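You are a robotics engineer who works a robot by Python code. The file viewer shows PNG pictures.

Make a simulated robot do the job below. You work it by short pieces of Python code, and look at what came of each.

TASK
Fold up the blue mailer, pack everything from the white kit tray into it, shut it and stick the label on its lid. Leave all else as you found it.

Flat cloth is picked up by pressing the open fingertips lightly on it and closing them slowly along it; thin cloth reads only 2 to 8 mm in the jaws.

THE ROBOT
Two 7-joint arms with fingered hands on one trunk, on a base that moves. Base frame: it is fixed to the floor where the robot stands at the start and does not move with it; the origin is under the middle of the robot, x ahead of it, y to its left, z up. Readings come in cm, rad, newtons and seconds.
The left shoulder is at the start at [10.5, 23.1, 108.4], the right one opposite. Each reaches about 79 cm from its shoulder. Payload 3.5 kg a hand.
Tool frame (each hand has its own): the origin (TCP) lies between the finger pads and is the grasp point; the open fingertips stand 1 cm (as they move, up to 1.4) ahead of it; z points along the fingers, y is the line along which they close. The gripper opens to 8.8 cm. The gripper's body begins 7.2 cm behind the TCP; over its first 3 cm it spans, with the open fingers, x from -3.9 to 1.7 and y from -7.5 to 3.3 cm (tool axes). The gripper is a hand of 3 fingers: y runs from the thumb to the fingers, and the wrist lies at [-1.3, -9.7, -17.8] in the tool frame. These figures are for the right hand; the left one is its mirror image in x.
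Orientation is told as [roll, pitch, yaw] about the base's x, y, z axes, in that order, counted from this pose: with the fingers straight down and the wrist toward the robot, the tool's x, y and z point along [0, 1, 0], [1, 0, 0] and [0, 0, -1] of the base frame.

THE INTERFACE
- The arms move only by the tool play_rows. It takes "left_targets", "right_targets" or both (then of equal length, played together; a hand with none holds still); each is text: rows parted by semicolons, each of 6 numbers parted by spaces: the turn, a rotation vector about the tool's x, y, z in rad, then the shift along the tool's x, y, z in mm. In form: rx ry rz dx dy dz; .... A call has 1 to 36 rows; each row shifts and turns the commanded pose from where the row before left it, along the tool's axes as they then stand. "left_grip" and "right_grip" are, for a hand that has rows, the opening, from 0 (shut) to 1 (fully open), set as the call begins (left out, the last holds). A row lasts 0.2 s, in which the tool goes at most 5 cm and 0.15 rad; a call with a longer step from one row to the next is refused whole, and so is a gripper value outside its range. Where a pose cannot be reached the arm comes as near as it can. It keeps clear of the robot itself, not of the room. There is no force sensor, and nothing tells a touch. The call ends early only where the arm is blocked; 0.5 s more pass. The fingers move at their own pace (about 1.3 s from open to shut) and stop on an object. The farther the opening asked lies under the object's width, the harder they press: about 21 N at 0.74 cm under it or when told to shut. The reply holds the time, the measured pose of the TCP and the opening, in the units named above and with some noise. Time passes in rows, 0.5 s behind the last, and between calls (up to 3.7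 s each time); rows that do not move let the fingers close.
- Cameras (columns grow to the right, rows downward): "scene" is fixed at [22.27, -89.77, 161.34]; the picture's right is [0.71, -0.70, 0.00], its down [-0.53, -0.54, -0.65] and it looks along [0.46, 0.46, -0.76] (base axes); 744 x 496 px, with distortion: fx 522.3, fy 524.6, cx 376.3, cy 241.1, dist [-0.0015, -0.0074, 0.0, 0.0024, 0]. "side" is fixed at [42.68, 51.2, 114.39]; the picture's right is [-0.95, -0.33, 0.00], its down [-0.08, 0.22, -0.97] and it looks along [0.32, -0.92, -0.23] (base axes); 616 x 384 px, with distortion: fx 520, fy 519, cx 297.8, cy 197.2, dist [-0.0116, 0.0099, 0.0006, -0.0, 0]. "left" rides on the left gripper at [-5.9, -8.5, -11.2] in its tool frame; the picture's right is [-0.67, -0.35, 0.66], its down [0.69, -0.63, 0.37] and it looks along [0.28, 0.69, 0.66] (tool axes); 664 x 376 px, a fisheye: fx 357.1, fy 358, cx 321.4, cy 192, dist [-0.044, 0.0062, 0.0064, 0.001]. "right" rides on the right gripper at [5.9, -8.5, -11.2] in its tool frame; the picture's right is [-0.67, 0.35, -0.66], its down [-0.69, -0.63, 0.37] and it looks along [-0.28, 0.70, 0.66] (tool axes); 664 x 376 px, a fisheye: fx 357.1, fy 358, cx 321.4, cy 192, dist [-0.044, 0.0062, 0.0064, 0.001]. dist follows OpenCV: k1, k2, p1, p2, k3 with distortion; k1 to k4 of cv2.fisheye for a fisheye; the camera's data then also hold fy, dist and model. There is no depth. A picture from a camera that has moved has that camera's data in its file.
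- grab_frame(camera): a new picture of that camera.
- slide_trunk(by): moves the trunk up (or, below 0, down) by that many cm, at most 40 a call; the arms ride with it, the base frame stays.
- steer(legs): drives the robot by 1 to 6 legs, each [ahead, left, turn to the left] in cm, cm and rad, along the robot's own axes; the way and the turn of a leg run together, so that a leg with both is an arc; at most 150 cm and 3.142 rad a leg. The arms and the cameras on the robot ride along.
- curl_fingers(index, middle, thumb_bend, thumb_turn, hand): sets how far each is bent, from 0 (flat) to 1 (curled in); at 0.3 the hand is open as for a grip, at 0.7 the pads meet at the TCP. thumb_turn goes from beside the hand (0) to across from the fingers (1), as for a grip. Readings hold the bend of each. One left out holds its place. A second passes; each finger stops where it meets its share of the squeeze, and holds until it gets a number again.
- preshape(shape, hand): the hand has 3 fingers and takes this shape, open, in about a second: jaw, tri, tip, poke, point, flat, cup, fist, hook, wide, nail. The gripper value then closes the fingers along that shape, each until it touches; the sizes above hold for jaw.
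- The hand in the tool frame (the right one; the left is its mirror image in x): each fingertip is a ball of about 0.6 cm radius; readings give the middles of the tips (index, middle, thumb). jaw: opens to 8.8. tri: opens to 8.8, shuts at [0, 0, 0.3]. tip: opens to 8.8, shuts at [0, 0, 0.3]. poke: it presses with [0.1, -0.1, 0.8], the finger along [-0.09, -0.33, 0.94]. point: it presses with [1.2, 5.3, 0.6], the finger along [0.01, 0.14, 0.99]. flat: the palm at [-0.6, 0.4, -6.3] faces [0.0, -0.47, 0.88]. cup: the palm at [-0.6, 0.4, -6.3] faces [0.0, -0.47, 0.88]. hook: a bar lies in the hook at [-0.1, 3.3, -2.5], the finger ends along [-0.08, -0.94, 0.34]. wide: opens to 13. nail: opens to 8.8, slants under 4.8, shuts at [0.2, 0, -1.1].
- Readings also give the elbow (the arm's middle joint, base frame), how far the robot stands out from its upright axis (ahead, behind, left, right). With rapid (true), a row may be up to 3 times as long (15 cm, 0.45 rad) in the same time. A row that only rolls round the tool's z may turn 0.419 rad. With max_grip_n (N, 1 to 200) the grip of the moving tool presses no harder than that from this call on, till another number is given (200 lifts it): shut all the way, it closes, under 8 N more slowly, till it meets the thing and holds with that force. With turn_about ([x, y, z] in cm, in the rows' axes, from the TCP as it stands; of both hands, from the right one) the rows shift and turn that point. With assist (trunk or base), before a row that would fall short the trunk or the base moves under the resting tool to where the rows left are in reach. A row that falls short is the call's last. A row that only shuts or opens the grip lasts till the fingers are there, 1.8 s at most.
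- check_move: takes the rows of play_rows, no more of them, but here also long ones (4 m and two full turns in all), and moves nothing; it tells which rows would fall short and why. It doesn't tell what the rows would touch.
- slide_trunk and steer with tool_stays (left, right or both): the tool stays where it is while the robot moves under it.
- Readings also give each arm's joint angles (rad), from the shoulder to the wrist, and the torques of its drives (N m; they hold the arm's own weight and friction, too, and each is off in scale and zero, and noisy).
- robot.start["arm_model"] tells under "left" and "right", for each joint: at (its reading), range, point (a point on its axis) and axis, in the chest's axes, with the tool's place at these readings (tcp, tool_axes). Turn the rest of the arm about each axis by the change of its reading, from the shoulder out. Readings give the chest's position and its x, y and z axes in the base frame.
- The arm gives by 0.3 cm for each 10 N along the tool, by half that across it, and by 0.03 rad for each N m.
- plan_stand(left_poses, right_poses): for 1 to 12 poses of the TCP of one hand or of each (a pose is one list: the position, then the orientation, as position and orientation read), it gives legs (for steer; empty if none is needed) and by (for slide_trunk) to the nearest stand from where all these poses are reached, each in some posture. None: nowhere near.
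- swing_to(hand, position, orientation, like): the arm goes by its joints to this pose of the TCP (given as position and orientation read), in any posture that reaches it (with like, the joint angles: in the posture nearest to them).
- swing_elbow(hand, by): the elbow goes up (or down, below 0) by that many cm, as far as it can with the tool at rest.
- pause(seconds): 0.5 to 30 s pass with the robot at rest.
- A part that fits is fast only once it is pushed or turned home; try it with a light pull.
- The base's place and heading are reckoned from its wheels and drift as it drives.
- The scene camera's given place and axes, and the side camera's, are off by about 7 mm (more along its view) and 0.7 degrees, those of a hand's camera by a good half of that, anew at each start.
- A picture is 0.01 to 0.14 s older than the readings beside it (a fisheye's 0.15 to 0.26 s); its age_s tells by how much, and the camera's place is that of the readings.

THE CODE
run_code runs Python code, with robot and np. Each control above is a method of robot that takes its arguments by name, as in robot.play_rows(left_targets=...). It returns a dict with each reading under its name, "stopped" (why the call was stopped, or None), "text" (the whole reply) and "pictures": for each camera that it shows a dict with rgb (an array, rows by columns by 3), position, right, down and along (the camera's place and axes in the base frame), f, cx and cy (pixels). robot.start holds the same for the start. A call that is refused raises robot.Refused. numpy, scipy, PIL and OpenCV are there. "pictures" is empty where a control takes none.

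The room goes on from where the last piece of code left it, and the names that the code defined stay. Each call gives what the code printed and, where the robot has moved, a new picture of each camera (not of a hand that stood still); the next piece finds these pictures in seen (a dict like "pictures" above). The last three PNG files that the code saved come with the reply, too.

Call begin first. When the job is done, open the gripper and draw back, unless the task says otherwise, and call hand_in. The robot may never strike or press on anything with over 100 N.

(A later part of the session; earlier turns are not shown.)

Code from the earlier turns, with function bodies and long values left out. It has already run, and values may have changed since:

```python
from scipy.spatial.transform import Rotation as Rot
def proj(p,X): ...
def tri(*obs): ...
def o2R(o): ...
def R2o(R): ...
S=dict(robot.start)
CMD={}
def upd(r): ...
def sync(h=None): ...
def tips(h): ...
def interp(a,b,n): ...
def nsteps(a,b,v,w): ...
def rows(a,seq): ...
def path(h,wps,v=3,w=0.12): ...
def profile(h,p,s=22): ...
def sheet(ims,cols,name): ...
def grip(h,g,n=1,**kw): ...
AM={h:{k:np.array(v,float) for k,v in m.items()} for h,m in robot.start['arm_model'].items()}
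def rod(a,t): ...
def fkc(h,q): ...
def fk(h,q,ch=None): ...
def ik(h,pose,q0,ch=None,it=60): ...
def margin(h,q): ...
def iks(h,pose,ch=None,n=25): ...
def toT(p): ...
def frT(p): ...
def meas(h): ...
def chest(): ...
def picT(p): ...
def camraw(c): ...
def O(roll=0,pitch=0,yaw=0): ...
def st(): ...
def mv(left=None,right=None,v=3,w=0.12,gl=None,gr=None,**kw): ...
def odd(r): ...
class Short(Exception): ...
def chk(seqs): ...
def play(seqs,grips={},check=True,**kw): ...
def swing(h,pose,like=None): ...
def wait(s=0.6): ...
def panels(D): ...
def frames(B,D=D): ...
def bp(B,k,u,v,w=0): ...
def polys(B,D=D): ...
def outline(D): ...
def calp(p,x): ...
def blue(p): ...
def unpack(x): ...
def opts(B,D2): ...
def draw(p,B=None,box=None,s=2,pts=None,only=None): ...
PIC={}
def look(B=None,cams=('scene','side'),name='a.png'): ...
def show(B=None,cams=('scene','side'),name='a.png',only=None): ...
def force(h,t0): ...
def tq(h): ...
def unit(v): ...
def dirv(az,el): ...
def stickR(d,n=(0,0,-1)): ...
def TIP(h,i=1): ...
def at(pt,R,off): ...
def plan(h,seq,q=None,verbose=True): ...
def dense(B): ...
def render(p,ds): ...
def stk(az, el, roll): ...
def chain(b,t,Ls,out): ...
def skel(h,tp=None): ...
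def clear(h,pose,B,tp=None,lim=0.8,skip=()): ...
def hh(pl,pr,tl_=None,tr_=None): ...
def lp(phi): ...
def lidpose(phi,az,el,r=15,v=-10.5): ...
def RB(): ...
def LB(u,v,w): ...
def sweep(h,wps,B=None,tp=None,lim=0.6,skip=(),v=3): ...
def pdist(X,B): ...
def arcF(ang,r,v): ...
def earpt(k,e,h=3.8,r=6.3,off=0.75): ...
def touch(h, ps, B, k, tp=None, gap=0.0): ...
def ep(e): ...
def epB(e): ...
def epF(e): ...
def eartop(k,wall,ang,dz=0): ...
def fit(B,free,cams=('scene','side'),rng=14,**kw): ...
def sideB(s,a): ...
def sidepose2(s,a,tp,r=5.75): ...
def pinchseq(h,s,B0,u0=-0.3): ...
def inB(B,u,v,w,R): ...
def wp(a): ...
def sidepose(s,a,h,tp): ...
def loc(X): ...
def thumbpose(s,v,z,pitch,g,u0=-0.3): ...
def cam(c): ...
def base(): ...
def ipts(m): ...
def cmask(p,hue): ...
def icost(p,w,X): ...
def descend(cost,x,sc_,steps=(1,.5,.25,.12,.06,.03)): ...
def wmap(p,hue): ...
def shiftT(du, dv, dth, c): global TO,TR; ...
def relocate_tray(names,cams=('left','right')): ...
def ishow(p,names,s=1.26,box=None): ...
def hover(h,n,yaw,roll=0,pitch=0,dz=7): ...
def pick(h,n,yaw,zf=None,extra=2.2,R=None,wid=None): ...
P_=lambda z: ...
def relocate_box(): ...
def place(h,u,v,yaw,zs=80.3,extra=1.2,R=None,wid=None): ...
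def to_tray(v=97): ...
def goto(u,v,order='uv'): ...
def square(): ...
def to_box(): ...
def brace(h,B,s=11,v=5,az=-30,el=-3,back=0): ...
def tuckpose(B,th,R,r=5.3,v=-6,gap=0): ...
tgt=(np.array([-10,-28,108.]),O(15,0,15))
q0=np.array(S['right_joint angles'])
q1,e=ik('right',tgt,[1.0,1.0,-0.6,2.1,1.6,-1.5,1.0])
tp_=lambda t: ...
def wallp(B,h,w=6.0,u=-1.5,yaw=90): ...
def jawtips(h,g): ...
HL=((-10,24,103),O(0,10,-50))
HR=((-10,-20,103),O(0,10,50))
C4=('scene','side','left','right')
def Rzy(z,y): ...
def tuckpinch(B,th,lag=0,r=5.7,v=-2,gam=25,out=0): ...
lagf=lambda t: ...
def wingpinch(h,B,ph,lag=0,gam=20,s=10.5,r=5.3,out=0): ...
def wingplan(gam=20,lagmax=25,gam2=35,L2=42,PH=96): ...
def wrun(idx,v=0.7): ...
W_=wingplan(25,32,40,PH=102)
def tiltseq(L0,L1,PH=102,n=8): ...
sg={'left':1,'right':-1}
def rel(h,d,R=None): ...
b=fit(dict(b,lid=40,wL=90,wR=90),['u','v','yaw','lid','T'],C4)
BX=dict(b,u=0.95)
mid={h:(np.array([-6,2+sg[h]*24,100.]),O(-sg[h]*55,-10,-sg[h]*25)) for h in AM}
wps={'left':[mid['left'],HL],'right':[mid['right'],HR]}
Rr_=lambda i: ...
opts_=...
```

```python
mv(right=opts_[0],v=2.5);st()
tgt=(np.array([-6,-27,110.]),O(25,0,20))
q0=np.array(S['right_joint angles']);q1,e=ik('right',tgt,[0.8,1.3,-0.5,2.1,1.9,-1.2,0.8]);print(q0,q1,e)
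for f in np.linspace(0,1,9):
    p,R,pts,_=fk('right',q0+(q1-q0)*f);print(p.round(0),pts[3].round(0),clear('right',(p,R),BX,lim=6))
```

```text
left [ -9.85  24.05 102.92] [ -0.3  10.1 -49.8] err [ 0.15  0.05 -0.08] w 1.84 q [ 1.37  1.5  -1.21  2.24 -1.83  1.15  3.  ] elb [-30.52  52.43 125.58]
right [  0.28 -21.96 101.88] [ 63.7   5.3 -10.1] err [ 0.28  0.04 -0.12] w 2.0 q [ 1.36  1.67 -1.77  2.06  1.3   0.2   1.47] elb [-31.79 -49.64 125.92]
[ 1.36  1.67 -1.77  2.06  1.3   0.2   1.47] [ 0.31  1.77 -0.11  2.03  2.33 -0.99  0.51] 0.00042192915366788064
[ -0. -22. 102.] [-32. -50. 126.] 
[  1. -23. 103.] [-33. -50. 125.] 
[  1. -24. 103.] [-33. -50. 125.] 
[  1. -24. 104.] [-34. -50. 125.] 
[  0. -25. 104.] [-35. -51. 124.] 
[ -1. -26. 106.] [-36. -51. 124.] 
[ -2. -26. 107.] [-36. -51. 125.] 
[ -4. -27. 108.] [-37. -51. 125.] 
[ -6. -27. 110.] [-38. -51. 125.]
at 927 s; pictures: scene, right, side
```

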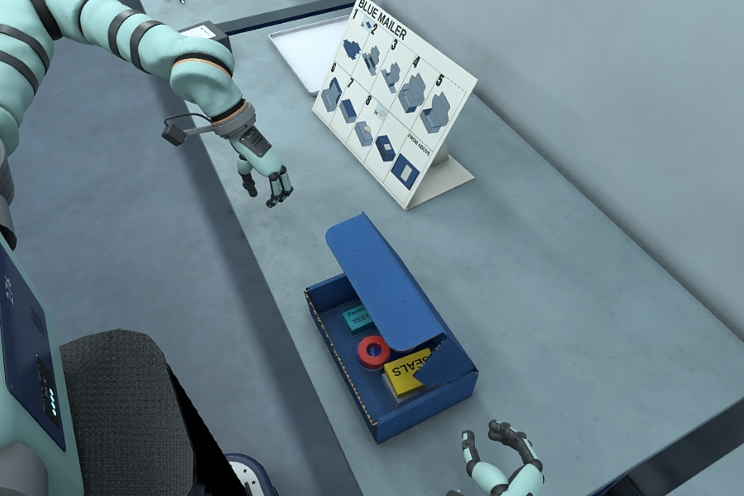

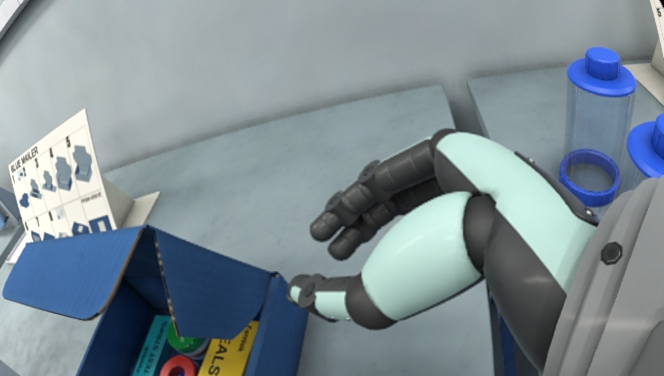

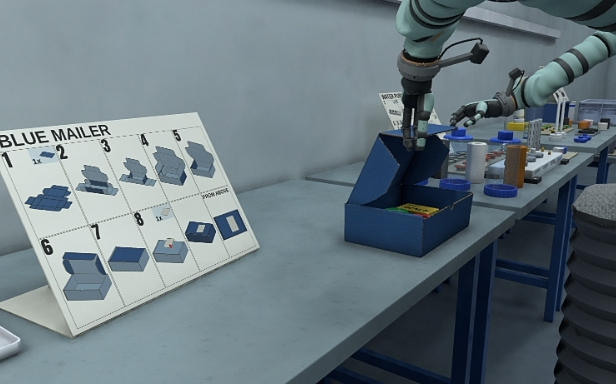

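```python
swing('right',tgt,like=q1)
tl_=(np.array([-10,30,110.]),O(-25,0,-20))
q0=np.array(S['left_joint angles']);ql,e=ik('left',tl_,[0.8,1.3,-0.5,2.1,1.9,-1.2,0.8]);print(q0,ql,e)
for f in np.linspace(0,1,11):
    p,R,pts,_=fk('left',q0+(ql-q0)*f);print(p.round(0),pts[3].round(0),clear('left',(p,R),BX,lim=8))
```

```text
[ 1.38  1.5  -1.21  2.24 -1.83  1.16  2.99] [ 0.4   1.73 -0.15  2.14  2.28 -1.01  0.6 ] 0.00018261415474759307
[-10.  24. 103.] [-31.  53. 125.] middle-T 8.0
[-12.  20. 106.] [-32.  53. 124.] middle-T 7.2
[-12.  17. 110.] [-33.  54. 124.] 
[-10.  16. 115.] [-34.  54. 123.] 
[ -6.  17. 119.] [-35.  55. 123.] 
[ -3.  20. 121.] [-36.  55. 123.] 
[  0.  24. 120.] [-37.  55. 123.] 
[  1.  28. 118.] [-38.  55. 123.] 
[ -1.  30. 114.] [-39.  55. 123.] 
[ -5.  31. 111.] [-40.  56. 124.] 
[-10.  30. 110.] [-41.  56. 124.]
at 929 s; pictures: scene, right, side
```

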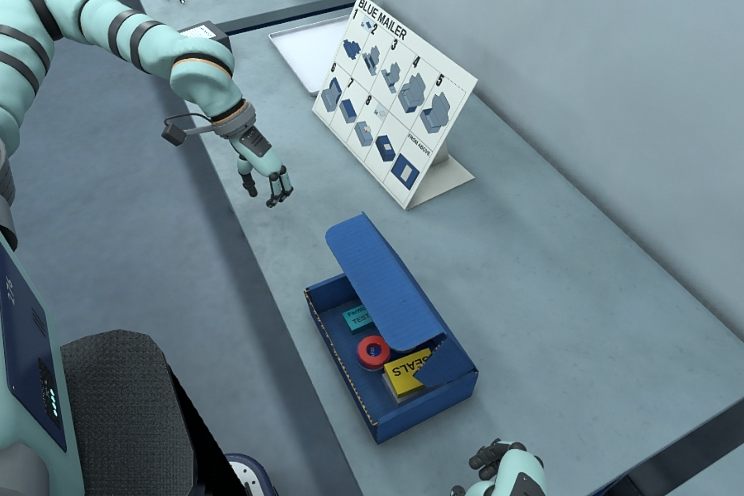

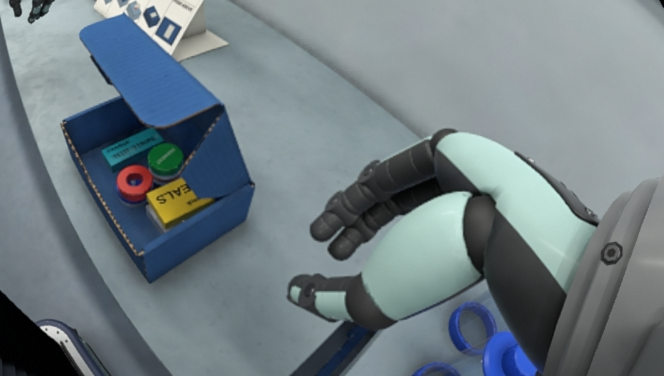

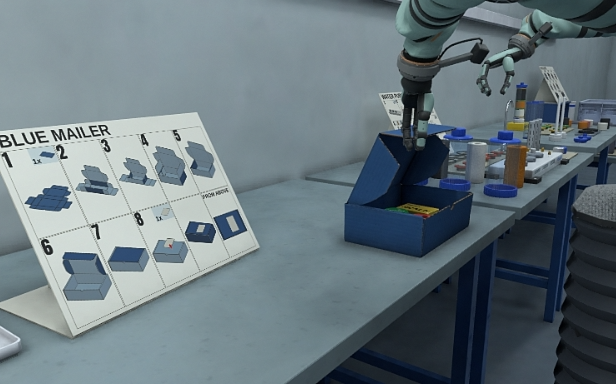

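```python
mv(left=((-11,28,108),None));swing('left',tl_,like=ql)
mv(left=((-6,22,97),O(-20,0,-50)),right=((-6,-18,97),O(20,0,50)),v=2.5);wait();st()
look(None,C4);BX=fit(BX,['u','v','yaw','lid','T','wL','wR'],C4)
def crop(p,X,half=45,s=6,B=None):
    c=proj(p,np.array([X]))[0];box=(int(c[0]-half*1.4),int(c[1]-half),int(c[0]+half*1.4),int(c[1]+half));return draw(p,B,box,s)
sheet([crop(PIC['left'],LB(5,12.5,8),70,4.2),crop(PIC['right'],LB(5,-12.5,8),70,4.2),crop(PIC['side'],LB(5,12.5,8),40,7),crop(PIC['scene'],LB(5,-12.5,8),40,7)],2,'b.png');show(BX,C4)
```

```text
left [-5.71 22.05 96.94] [-20.1  -0.1 -49.8] err [ 0.29  0.05 -0.06] w 1.84 q [ 0.73  1.12 -0.59  1.89  2.07 -1.31  0.26] elb [-30.12  50.71 110.09]
right [ -6.06 -18.02  97.05] [20.1  0.1 49.6] err [-0.06 -0.02  0.05] w 2.0 q [ 0.62  1.23 -0.52  1.98  2.06 -1.23  0.27] elb [-29.2  -48.2  111.46]
{'u': 1.01, 'v': 2.18, 'yaw': 0.64, 'lid': 27.04, 'T': 68.8, 'wL': 81.2, 'wR': 86.96}
at 938 s; pictures: scene, right, left, side, b.png, a.png
```

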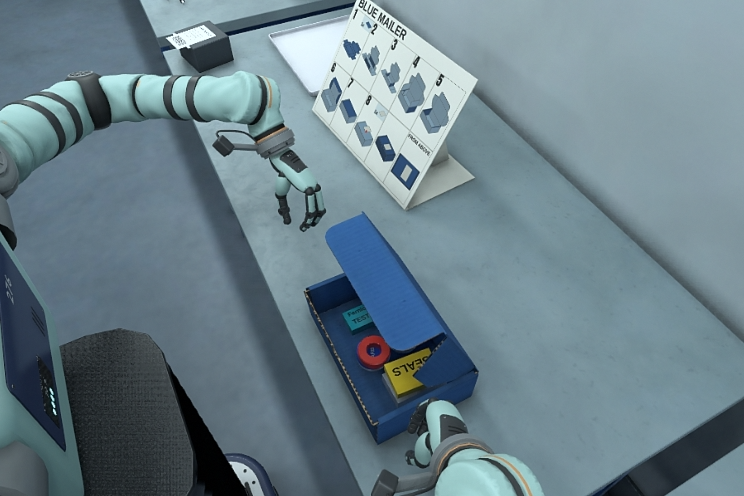

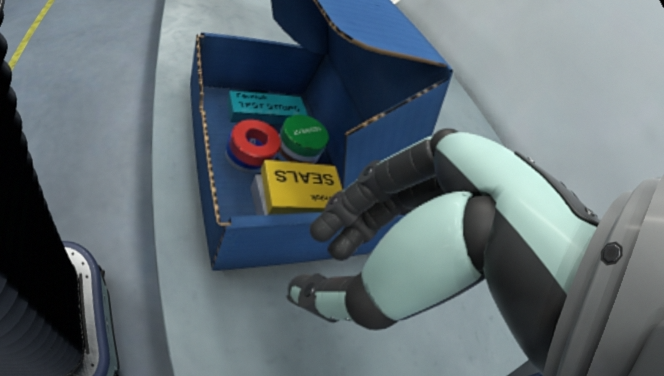

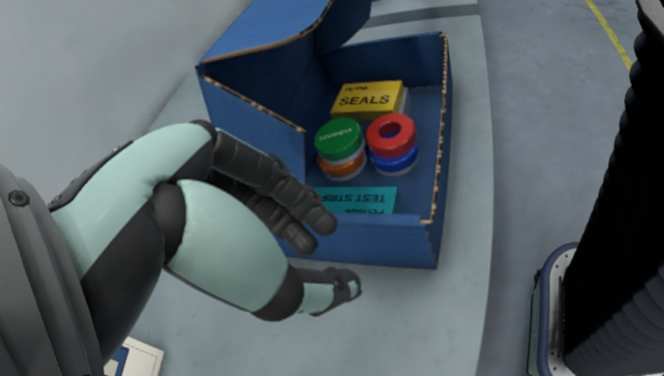

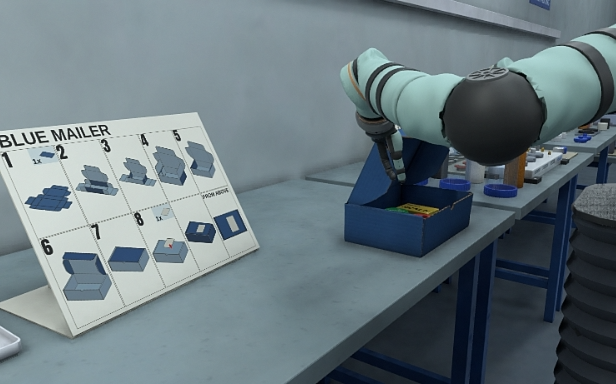

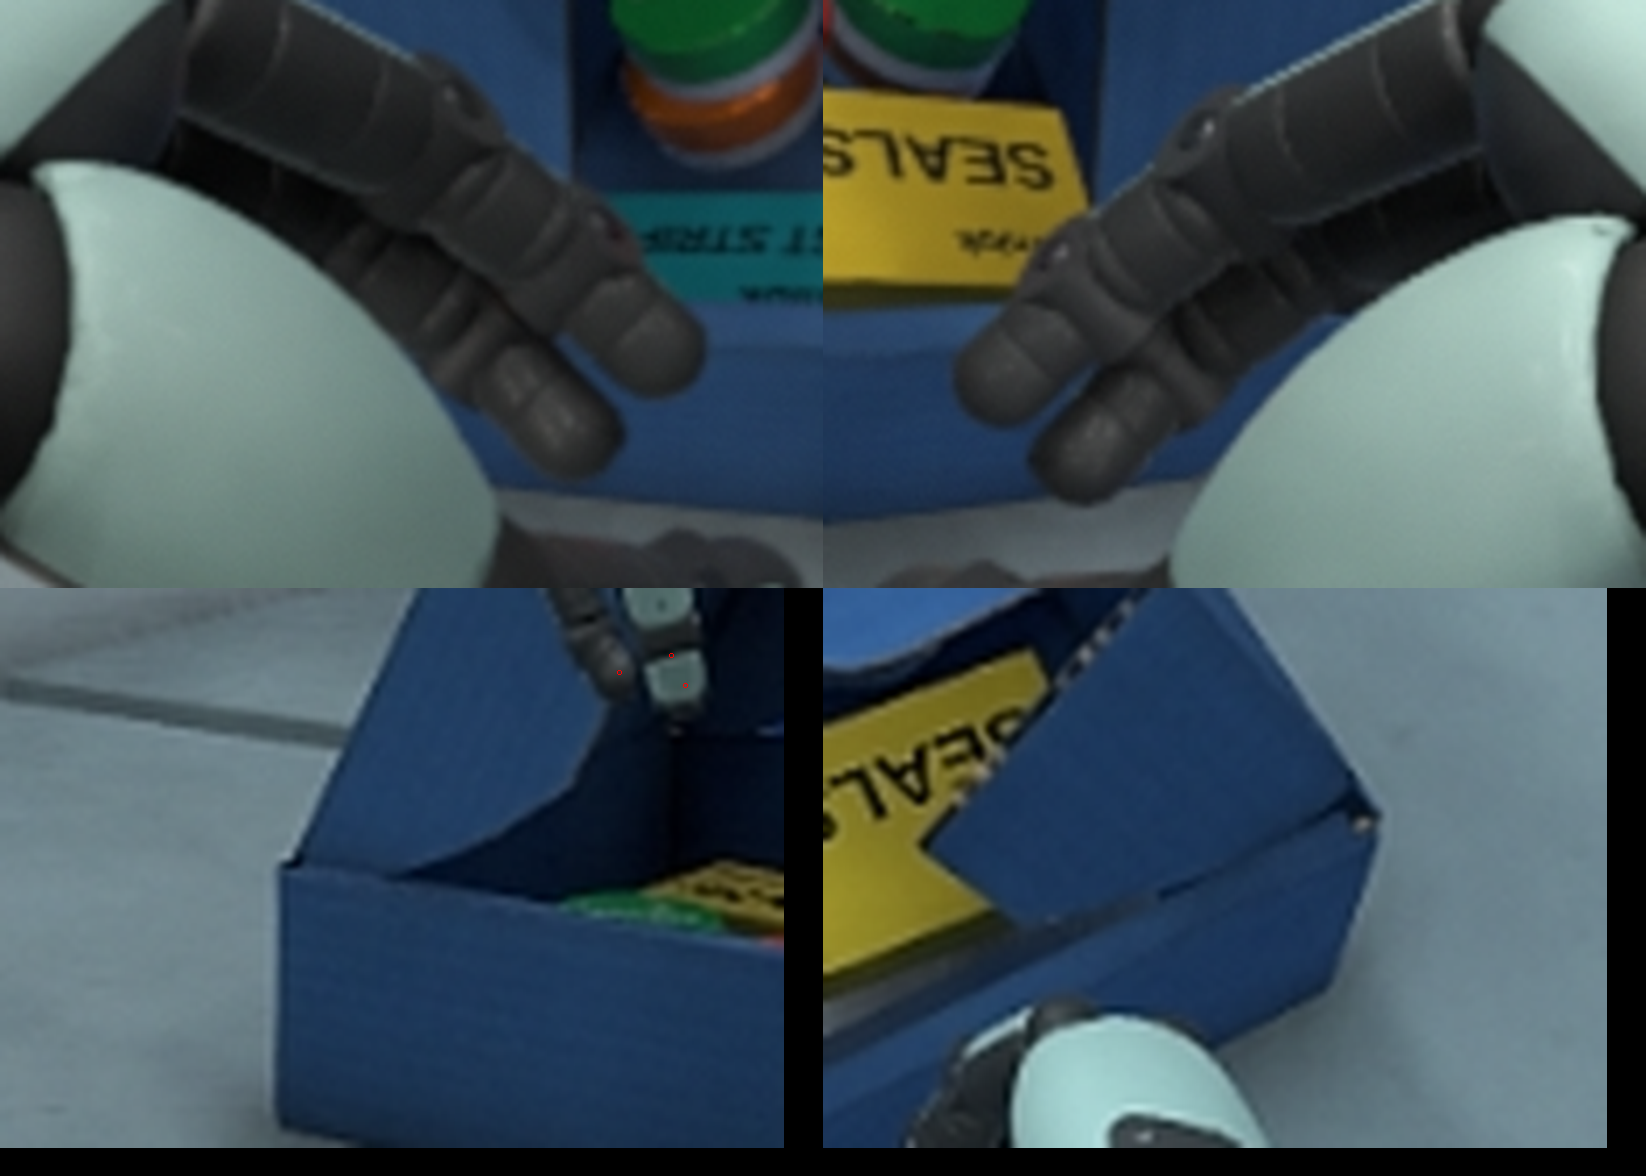

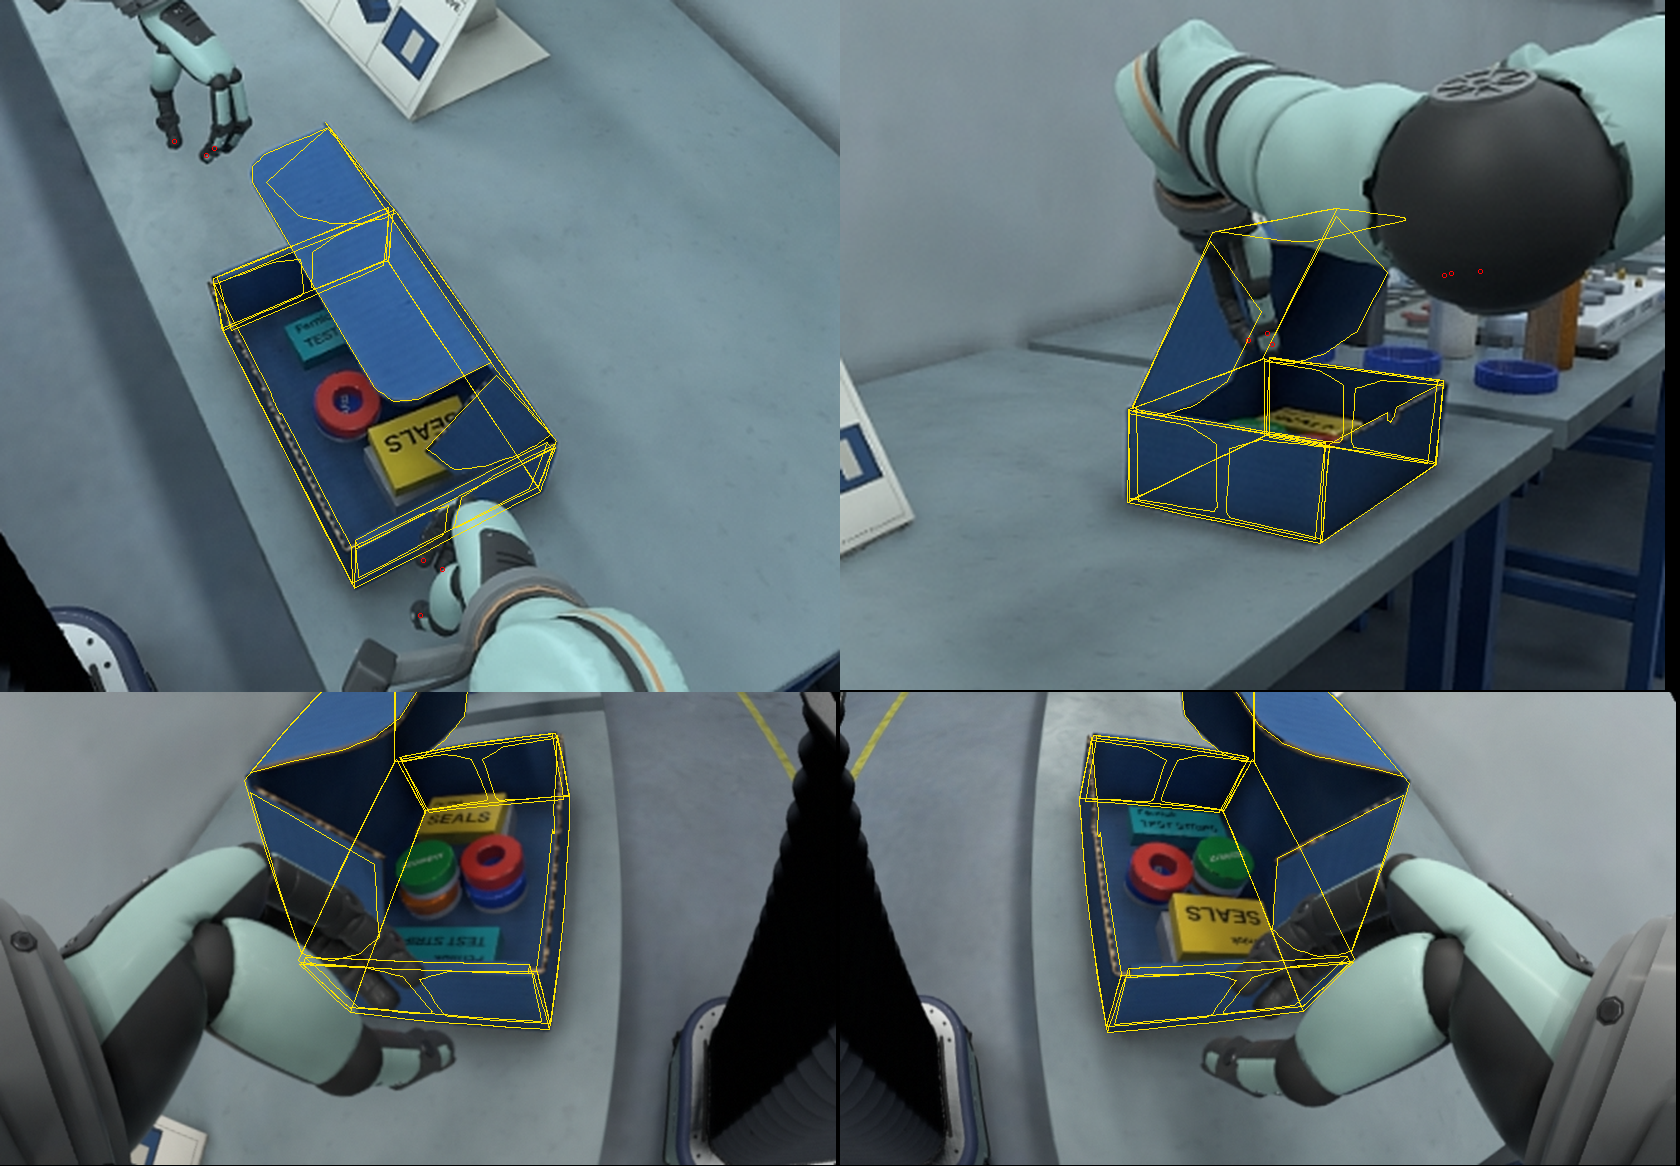

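```python
BX=dict(BX,wL=88,wR=88,lid=28,yaw=0.3)
G_=0.52;JT=jawtips('right',G_);FP=JT[:2].mean(0);print(JT,np.linalg.norm(FP-JT[2]))
def lidhand(B,L,psi,e=2.0,v=-1.0,gam=0,gap=0,tp=None):
    # fingers on the lid's outer face e cm from the tuck hinge; thumb direction psi deg below the lid's plane
    tp=JT if tp is None else tp;Bl=dict(B,lid=L);Rl=frames(Bl)['lid'][0];a=np.radians(psi)
    y=-(Rl[:,0]*np.cos(a)+Rl[:,2]*np.sin(a));z=-Rl[:,0]*np.sin(a)+Rl[:,2]*np.cos(a);g=np.radians(gam)
    R=Rzy(z*np.cos(g)+Rl[:,1]*np.sin(g),y)
    return at(bp(Bl,'lid',32.6-e,v,-0.75-gap),R,tp[:2].mean(0))
def theta_of(B,L,ps,tp=None):
    tp=JT if tp is None else tp;R,t=frames(dict(B,lid=L))['lid'];x=(ps[0]+ps[1]@tp[2]-t)@R;d=np.array([x[0]-32.6,x[2]]);r=np.hypot(*d)
    return np.degrees(np.arctan2(d[1],d[0])+np.arcsin(min(1,.75/r))),np.sqrt(max(0,r*r-.56))
for psi in(25,35,45,55,65,70,75): print(psi,np.round(theta_of(BX,55,lidhand(BX,55,psi)),1))
def backstop(B,gap=0,v=3,w=5.0,lean=25,tilt=8):
    R=Rot.from_euler('y',tilt,degrees=True).as_matrix()@O(-lean,0,0)@np.eye(3)
    R=Rot.from_euler('y',tilt,degrees=True).as_matrix()@Rot.from_euler('x',-lean,degrees=True).as_matrix()@O(0,0,-90)
    tp=jawtips('left',0);ps=at(bp(B,'B',8.45+w,v,-0.75),RB()@R,tp[0]);ps=touch('left',ps,B,'B',tp,gap=gap);return ps
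pk=backstop(BX);print(pk[0],clear('left',pk,dict(BX,lid=55),jawtips('left',0),lim=2))
for L,psi in((28,35),(40,35),(55,35),(55,72),(66,72),(71,72),(75,40),(92,15)):
    ps=lidhand(BX,L,psi,gam=10);th=max(69,theta_of(BX,L,ps)[0]) if L<72 else 97
    print(L,psi,ps[0].round(1),(ps[0]+ps[1]@[-1.3,-9.7,-17.8]).round(0),clear('right',ps,dict(BX,lid=L,T=th),JT,lim=.7),hh(pk,ps,jawtips('left',0),JT))
```

```text
[[ 0.5   2.88  0.3 ]
 [-0.95  2.88  0.32]
 [ 0.   -2.93  0.3 ]] 5.8183606797791425
25 [39.2  3.6]
35 [54.4  3.7]
45 [68.6  3.9]
55 [81.7  4.2]
65 [93.6  4.5]
70 [99.2  4.7]
75 [104.5   4.8]
[10.91  5.92 85.1 ] indextip-B -0.0, index-B 0.0, index-lid 0.1, thumb-B 0.1, thumb-lid 0.1, thumbtip-B 0.4, middletip-B 1.4
28 35 [  1.9   1.4 103. ] [  2.  -3. 123.] middletip-lid -0.1, indextip-lid 0.1, middle-lid 0.3, index-lid 0.6 ('index', 'index', np.float64(10.4))
40 35 [ -1.    1.3 101. ] [ -5.  -3. 120.] middletip-lid -0.1, indextip-lid 0.1, middle-lid 0.3, index-lid 0.6 ('index', 'index', np.float64(11.0))
55 35 [-4.   1.3 97.8] [-13.  -3. 115.] middletip-lid -0.1, indextip-lid 0.1, middle-lid 0.3, index-lid 0.6 ('index', 'index', np.float64(12.0))
55 72 [-3.7  1.3 96. ] [-21.  -3. 105.] middletip-lid -0.0, thumbtip-T -0.0, indextip-lid 0.0, middle-lid 0.4, index-lid 0.4, thumb-T 0.5 ('index', 'indextip', np.float64(12.5))
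66 72 [-5.   1.3 93.2] [-24.  -3.  98.] middletip-lid -0.0, thumbtip-T 0.0, indextip-lid 0.0, middle-lid 0.4, index-lid 0.4, thumb-T 0.5 ('index', 'indextip', np.float64(13.3))
71 72 [-5.4  1.3 91.9] [-25.  -3.  95.] middletip-lid -0.0, thumbtip-T -0.0, indextip-lid 0.0, middle-lid 0.4, index-lid 0.4, thumb-T 0.5 ('index', 'indextip', np.float64(13.7))
75 40 [-6.5  1.3 92.2] [-22.  -3. 104.] middletip-lid -0.1, indextip-lid 0.1, middle-lid 0.3, index-lid 0.6 ('index', 'middle', np.float64(13.5))
92 15 [-7.5  1.3 88.4] [-21.  -3. 103.] middletip-lid -0.1, indextip-lid 0.1, middle-lid 0.2, index-lid 0.5 ('index', 'middle', np.float64(13.5))
at 938 s; pictures: none, as the robot has not moved
```

```python
LH=lambda L,psi,gap=0,**k:lidhand(BX,L,psi,gam=10,gap=gap,**k)
pa_=LH(28,35,gap=1.5)
wr_=[((-3,-12,108),O(10,5,25)),(pa_[0]+[0,0,4],pa_[1]),pa_]
full=wr_+[LH(L,35) for L in np.arange(28,56,3)]+[LH(55,p) for p in range(40,77,6)]+[LH(L,76) for L in(60,65,70,72)]+[LH(72,40),LH(82,25),LH(92,15)]
print(chk({'right':path('right',full)})[1][:300]);print(sweep('right',wr_,tp=JT,lim=1))
pk=backstop(BX,gap=.05);pk1=backstop(BX,gap=2)
wl_=[(pk1[0]+[0,12,10],pk1[1]),(pk1[0]+[0,0,4],pk1[1]),pk1]
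print(chk({'left':path('left',wl_+[pk])})[1][:300]);print(sweep('left',wl_,dict(BX,lid=55),tp=jawtips('left',0),lim=1.5))
mv(right=wr_,gr=G_,v=2.5);wait(0.5);JT=np.array(S['right_fingertips']);print(JT,np.linalg.norm(JT[:2].mean(0)-JT[2]))
t0=tq('right')
mv(right=[LH(L,35) for L in np.arange(28,56,3)],v=0.8);wait();print(force('right',t0))
look(dict(BX,lid=55),C4)
```

```text
every row is in reach
right fingertips at the last pose, as now bent (base frame): [[46.2, -58.8, 88.6], [45.7, -60.1, 88.4], [43.1, -58.3, 87.8]]
[]
left hand would fall short: row 7, 9, 10, 11, 12, 13, 14 (row 7: the arm is stretched; short by 2.0 cm and 0.087 rad; the last pose is in reach with the trunk moved by -15.0 cm; with assist the robot looks for a place from which the rows are in reach)
left fingertips at the last pose, as now bent (b
[]
[[ 0.51  2.78  0.25]
 [-0.9   2.9   0.28]
 [-0.04 -2.91  0.11]] 5.754176743896559
[ 0.45 -2.04  4.15]
at 947 s; pictures: scene, right, side, a.png
```

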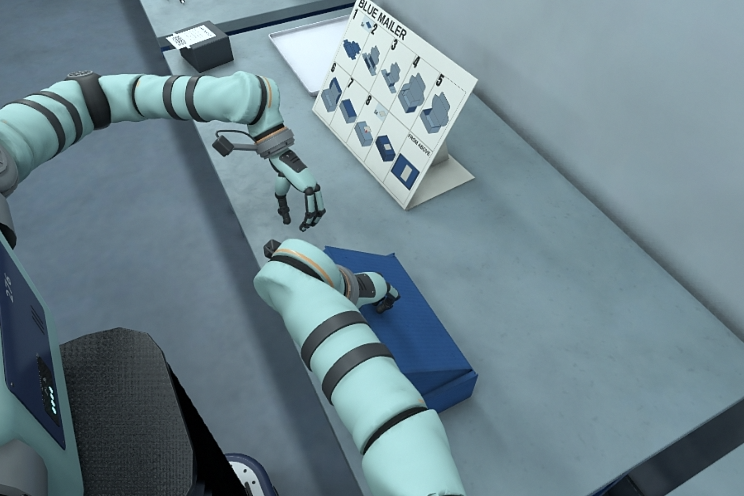

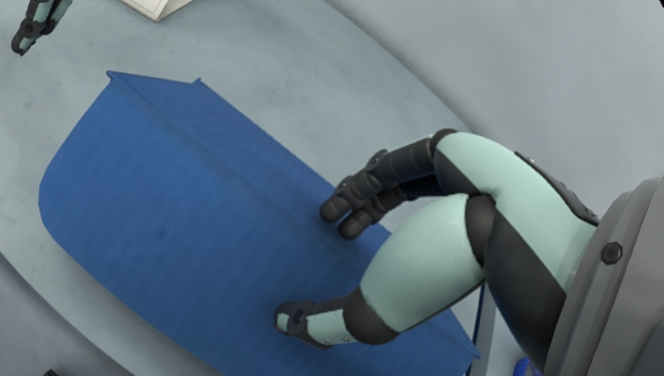

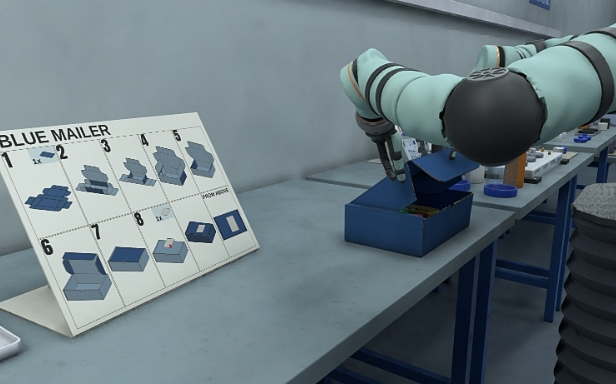

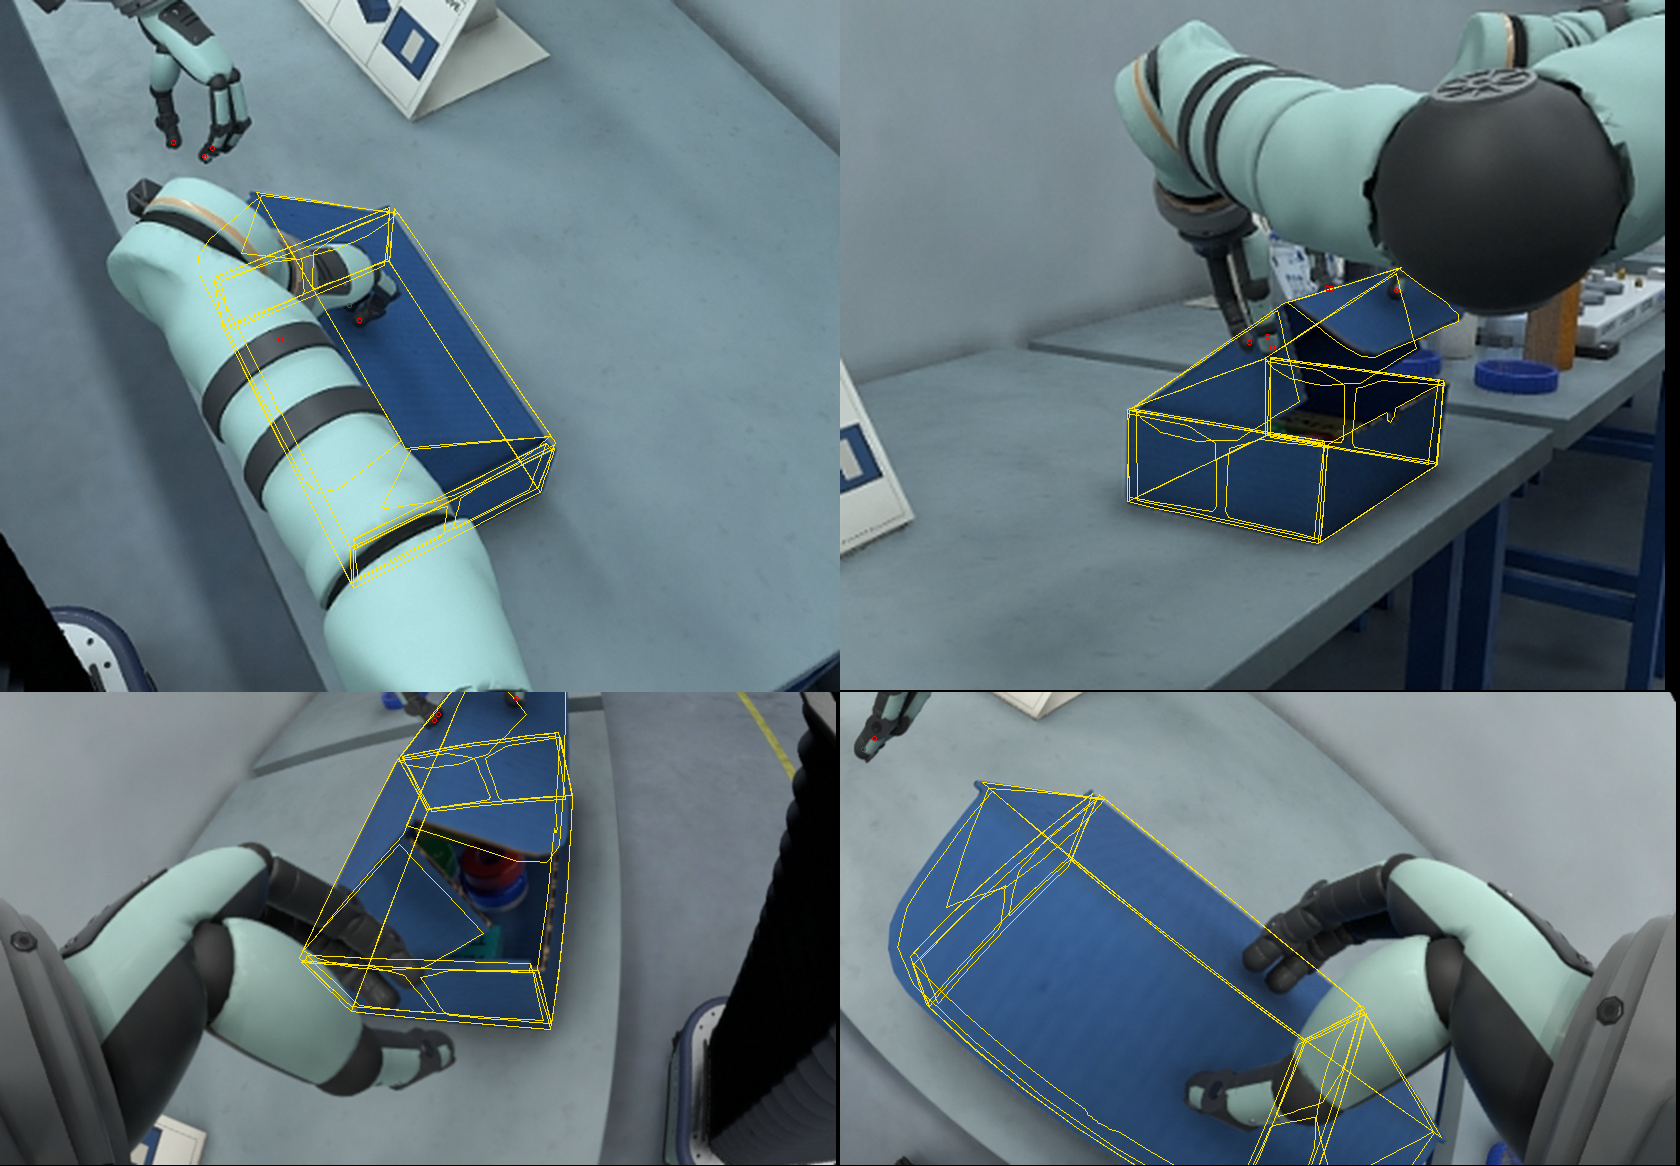

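```python
def backstop(B,gap=0,v=3,w=5.5,lean=25,tilt=0,yaw=-90,g=0):
    R=Rot.from_euler('y',tilt,degrees=True).as_matrix()@Rot.from_euler('x',-lean,degrees=True).as_matrix()@O(0,0,yaw)
    tp=jawtips('left',g);ps=at(bp(B,'B',8.45+w,v,-0.75),RB()@R,tp[0]);return touch('left',ps,B,'B',tp,gap=gap)
print(chest(),base())
for kw in[dict(tilt=0),dict(tilt=0,lean=10),dict(tilt=-10,lean=10),dict(tilt=-10,lean=25),dict(tilt=-15,lean=10,w=6),dict(tilt=0,lean=10,yaw=-75),dict(tilt=0,lean=0,yaw=-65),dict(tilt=0,lean=0,yaw=-90)]:
    pk=backstop(BX,**kw);print(kw,pk[0].round(1),(pk[0]+pk[1]@[1.3,-9.7,-17.8]).round(1),clear('left',pk,dict(BX,lid=55),jawtips('left',0),lim=1));print('    ',chk({'left':path('left',[(pk[0]+[0,10,10],pk[1]),pk])})[1][:110])
```

```text
(array([-48.56,   1.85, 119.36]), array([[ 0.99, -0.04,  0.1 ],
       [ 0.04,  1.  ,  0.  ],
       [-0.1 , -0.  ,  1.  ]])) (np.float64(-48.72248366242501), np.float64(1.869742093052964), np.float64(0.038306585039886654))
{'tilt': 0} [11.2  5.9 85.7] [12.4 22.2 97.7] index-B -0.0, index-lid 0.0, thumb-B 0.1, thumb-lid 0.1, indextip-B 0.3, thumbtip-B 0.8
     left hand would fall short: row 11, 12 (row 11: the arm is stretched; short by 2.6 cm and 0.0 rad; the last po
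{'tilt': 0, 'lean': 10} [11.2  5.9 85.8] [ 12.4  18.5 101.7] index-B -0.0, index-lid -0.0, thumb-B 0.3, thumb-lid 0.3, indextip-B 0.3, thumbtip-B 0.8
     left hand would fall short: row 12 (row 12: the arm is stretched; short by 0.9 cm and 0.0 rad; the last pose i
{'tilt': -10, 'lean': 10} [11.6  5.9 85.9] [ 10.1  18.5 101.7] index-B -0.0, index-lid -0.0, thumb-B 0.3, thumb-lid 0.3, indextip-B 0.7, cam-lid 0.8, cam-wL 0.9
     every row is in reach
left fingertips at the last pose, as now bent (base frame): [[63.0, -62.3, 85.8], [64.3,
{'tilt': -10, 'lean': 25} [11.5  5.9 85.7] [10.7 22.2 97.8] index-B -0.0, index-lid -0.0, thumb-B 0.1, thumb-lid 0.1, indextip-B 0.6
     every row is in reach
left fingertips at the last pose, as now bent (base frame): [[62.9, -62.1, 86.0], [64.2,
{'tilt': -15, 'lean': 10, 'w': 6} [11.6  5.9 86.4] [  8.7  18.5 102.1] index-B -0.0, index-lid 0.0, thumb-B 0.2, thumb-lid 0.2, cam-lid 0.5, cam-wL 0.6, indextip-B 0.7
     every row is in reach
left fingertips at the last pose, as now bent (base frame): [[63.0, -62.2, 86.3], [64.3,
{'tilt': 0, 'lean': 10, 'yaw': -75} [11.3  6.  85.8] [  9.9  18.6 101.7] thumb-B -0.0, thumb-lid 0.0, cam-lid 0.1, cam-wL 0.2, indextip-B 0.5, index-B 0.6, thumbtip-B 0.7
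     every row is in reach
left fingertips at the last pose, as now bent (base frame): [[63.1, -62.2, 85.8], [64.5,
{'tilt': 0, 'lean': 0, 'yaw': -65} [11.4  6.  85.9] [  8.4  15.3 103.7] thumb-B -0.0, thumb-lid -0.0, cam-lid 0.5, thumbtip-B 0.7, indextip-B 0.8, index-B 0.9
     every row is in reach
left fingertips at the last pose, as now bent (base frame): [[63.5, -62.4, 85.6], [64.9,
{'tilt': 0, 'lean': 0, 'yaw': -90} [11.3  5.9 85.9] [ 12.5  15.6 103.7] index-B -0.0, index-lid -0.0, indextip-B 0.3, thumb-B 0.4, thumb-lid 0.4, thumbtip-B 0.8
     left hand would fall short: row 12 (row 12: the arm is stretched; short by 0.7 cm and 0.0 rad; the last pose i
at 947 s; pictures: scene, side
```

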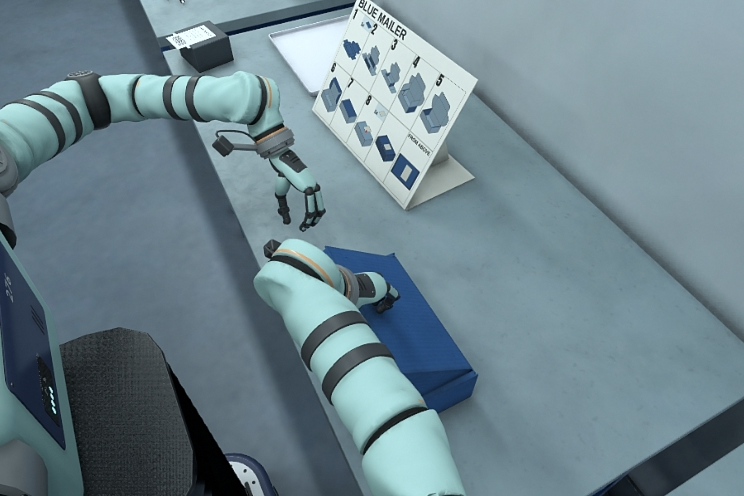

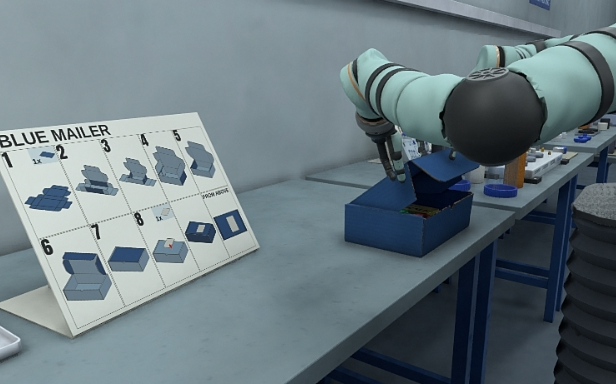

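```python
kw=dict(tilt=-10,lean=28,v=-0.5,w=5.7)
pk=backstop(BX,gap=.05,**kw);print(clear('left',pk,dict(BX,lid=55),jawtips('left',0),lim=2))
pk1=(pk[0]+[0.8,0,0.6],pk[1])
wl_=[(pk1[0]+[-3,15,12],pk1[1]),(pk1[0]+[0,3,5],pk1[1]),pk1]
ok,t=chk({'left':path('left',wl_+[pk])});print(t[:300]);sw_=sweep('left',wl_,dict(BX,lid=55),tp=jawtips('left',0),lim=1.2);print(sw_)
if ok:
    mv(left=wl_,gl=0,v=2,max_grip_n=10);wait();look(dict(BX,lid=55),C4)
```

```text
cam-wL -0.6, cam-lid -0.4, index-B 0.0, index-lid 0.0, thumb-B 0.1, thumb-lid 0.1, cam-tL 0.6
left hand would fall short: row 15 (row 15: the arm is stretched; short by 2.9 cm and 0.0 rad; the last pose is in reach with the trunk moved by -10.0 cm; with assist the robot looks for a place from which the rows are in reach)
left fingertips at the last pose, as now bent (base frame): [[61.8, -65
[(14, 'cam-wL -0.6, cam-lid -0.6, index-B 0.9, index-lid 0.9, thumb-B 1.1, thumb-lid 1.1, cam-tL 1.1')]
at 947 s; pictures: scene, side
```

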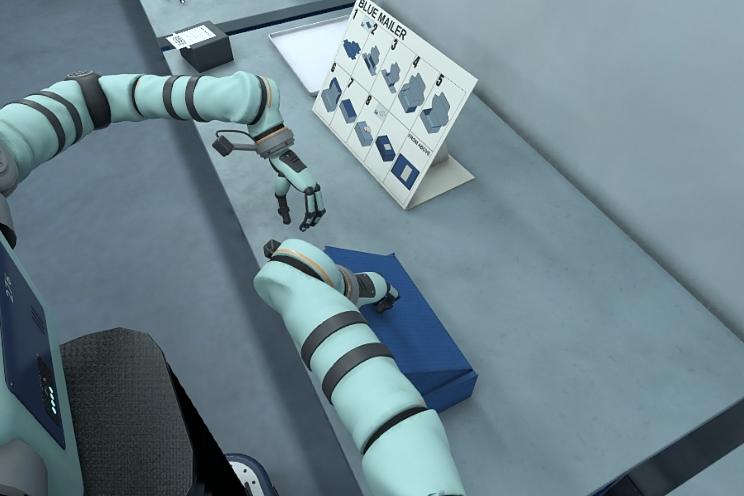

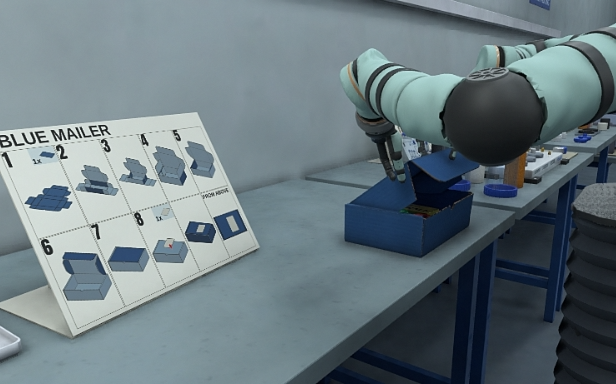

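```python
mv(right=[LH(L,35) for L in(50,44,38)]+[LH(38,35,gap=2.5)],v=1)
r=upd(robot.slide_trunk(by=-5.0,tool_stays='both'));sync();print(r['stopped'],chest()[0]);wait()
look(None,C4);b=fit(dict(BX,lid=39),['u','v','yaw','lid','T'],C4);show(b,C4)
LH=lambda L,psi,gap=0,**k:lidhand(BX,L,psi,gam=10,gap=gap,v=3.5,**k)
full=[LH(38,35,gap=2.5)]+[LH(L,35) for L in np.arange(40,56,3)]+[LH(55,p) for p in range(40,77,6)]+[LH(L,76) for L in(60,65,70,72)]+[LH(72,40),LH(82,25),LH(92,15)]
print(chk({'right':path('right',full)})[1][:300])
for kw in[dict(tilt=0,lean=10,v=2),dict(tilt=0,lean=15,v=3),dict(tilt=-4,lean=15,v=3),dict(tilt=5,lean=10,v=2)]:
    pk=backstop(BX,**kw);print(kw,clear('left',pk,dict(BX,lid=55),jawtips('left',0),lim=2.5),hh(pk,LH(55,35),jawtips('left',0),JT));print('    ',chk({'left':path('left',[(pk[0]+[0,10,10],pk[1]),(pk[0]+[1,0,1],pk[1]),pk])})[1][:110])
```

```text
None [-46.9    1.89 114.46]
{'u': 0.63, 'v': 2.37, 'yaw': 2.08, 'lid': 41.96, 'T': 62.88}
every row is in reach
right fingertips at the last pose, as now bent (base frame): [[48.8, -54.9, 88.9], [48.5, -56.3, 88.7], [43.3, -53.6, 87.5]]
{'tilt': 0, 'lean': 10, 'v': 2} index-B -0.0, index-lid -0.0, thumb-B 0.3, thumb-lid 0.3, indextip-B 0.3, thumbtip-B 0.8, cam-lid 1.4 ('cam', 'index', np.float64(8.3))
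     every row is in reach
left fingertips at the last pose, as now bent (base frame): [[62.2, -63.2, 85.6], [63.5,
{'tilt': 0, 'lean': 15, 'v': 3} index-B 0.0, index-lid 0.1, thumb-B 0.3, thumb-lid 0.3, indextip-B 0.3, thumbtip-B 0.8, middle-B 1.5 ('index', 'middle', np.float64(9.7))
     every row is in reach
left fingertips at the last pose, as now bent (base frame): [[62.6, -62.2, 85.7], [63.9,
{'tilt': -4, 'lean': 15, 'v': 3} index-B -0.0, index-lid -0.0, thumb-B 0.2, thumb-lid 0.2, indextip-B 0.4, thumbtip-B 0.9, middle-B 1.5 ('palm', 'middle', np.float64(9.3))
     every row is in reach
left fingertips at the last pose, as now bent (base frame): [[62.7, -62.3, 85.7], [64.0,
{'tilt': 5, 'lean': 10, 'v': 2} index-B 0.0, index-lid 0.1, indextip-B 0.1, thumb-B 0.3, thumb-lid 0.3, thumbtip-B 0.6, middle-B 1.5 ('cam', 'index', np.float64(8.6))
     every row is in reach
left fingertips at the last pose, as now bent (base frame): [[62.1, -63.1, 85.6], [63.4,
at 952 s; pictures: scene, right, side, a.png
```

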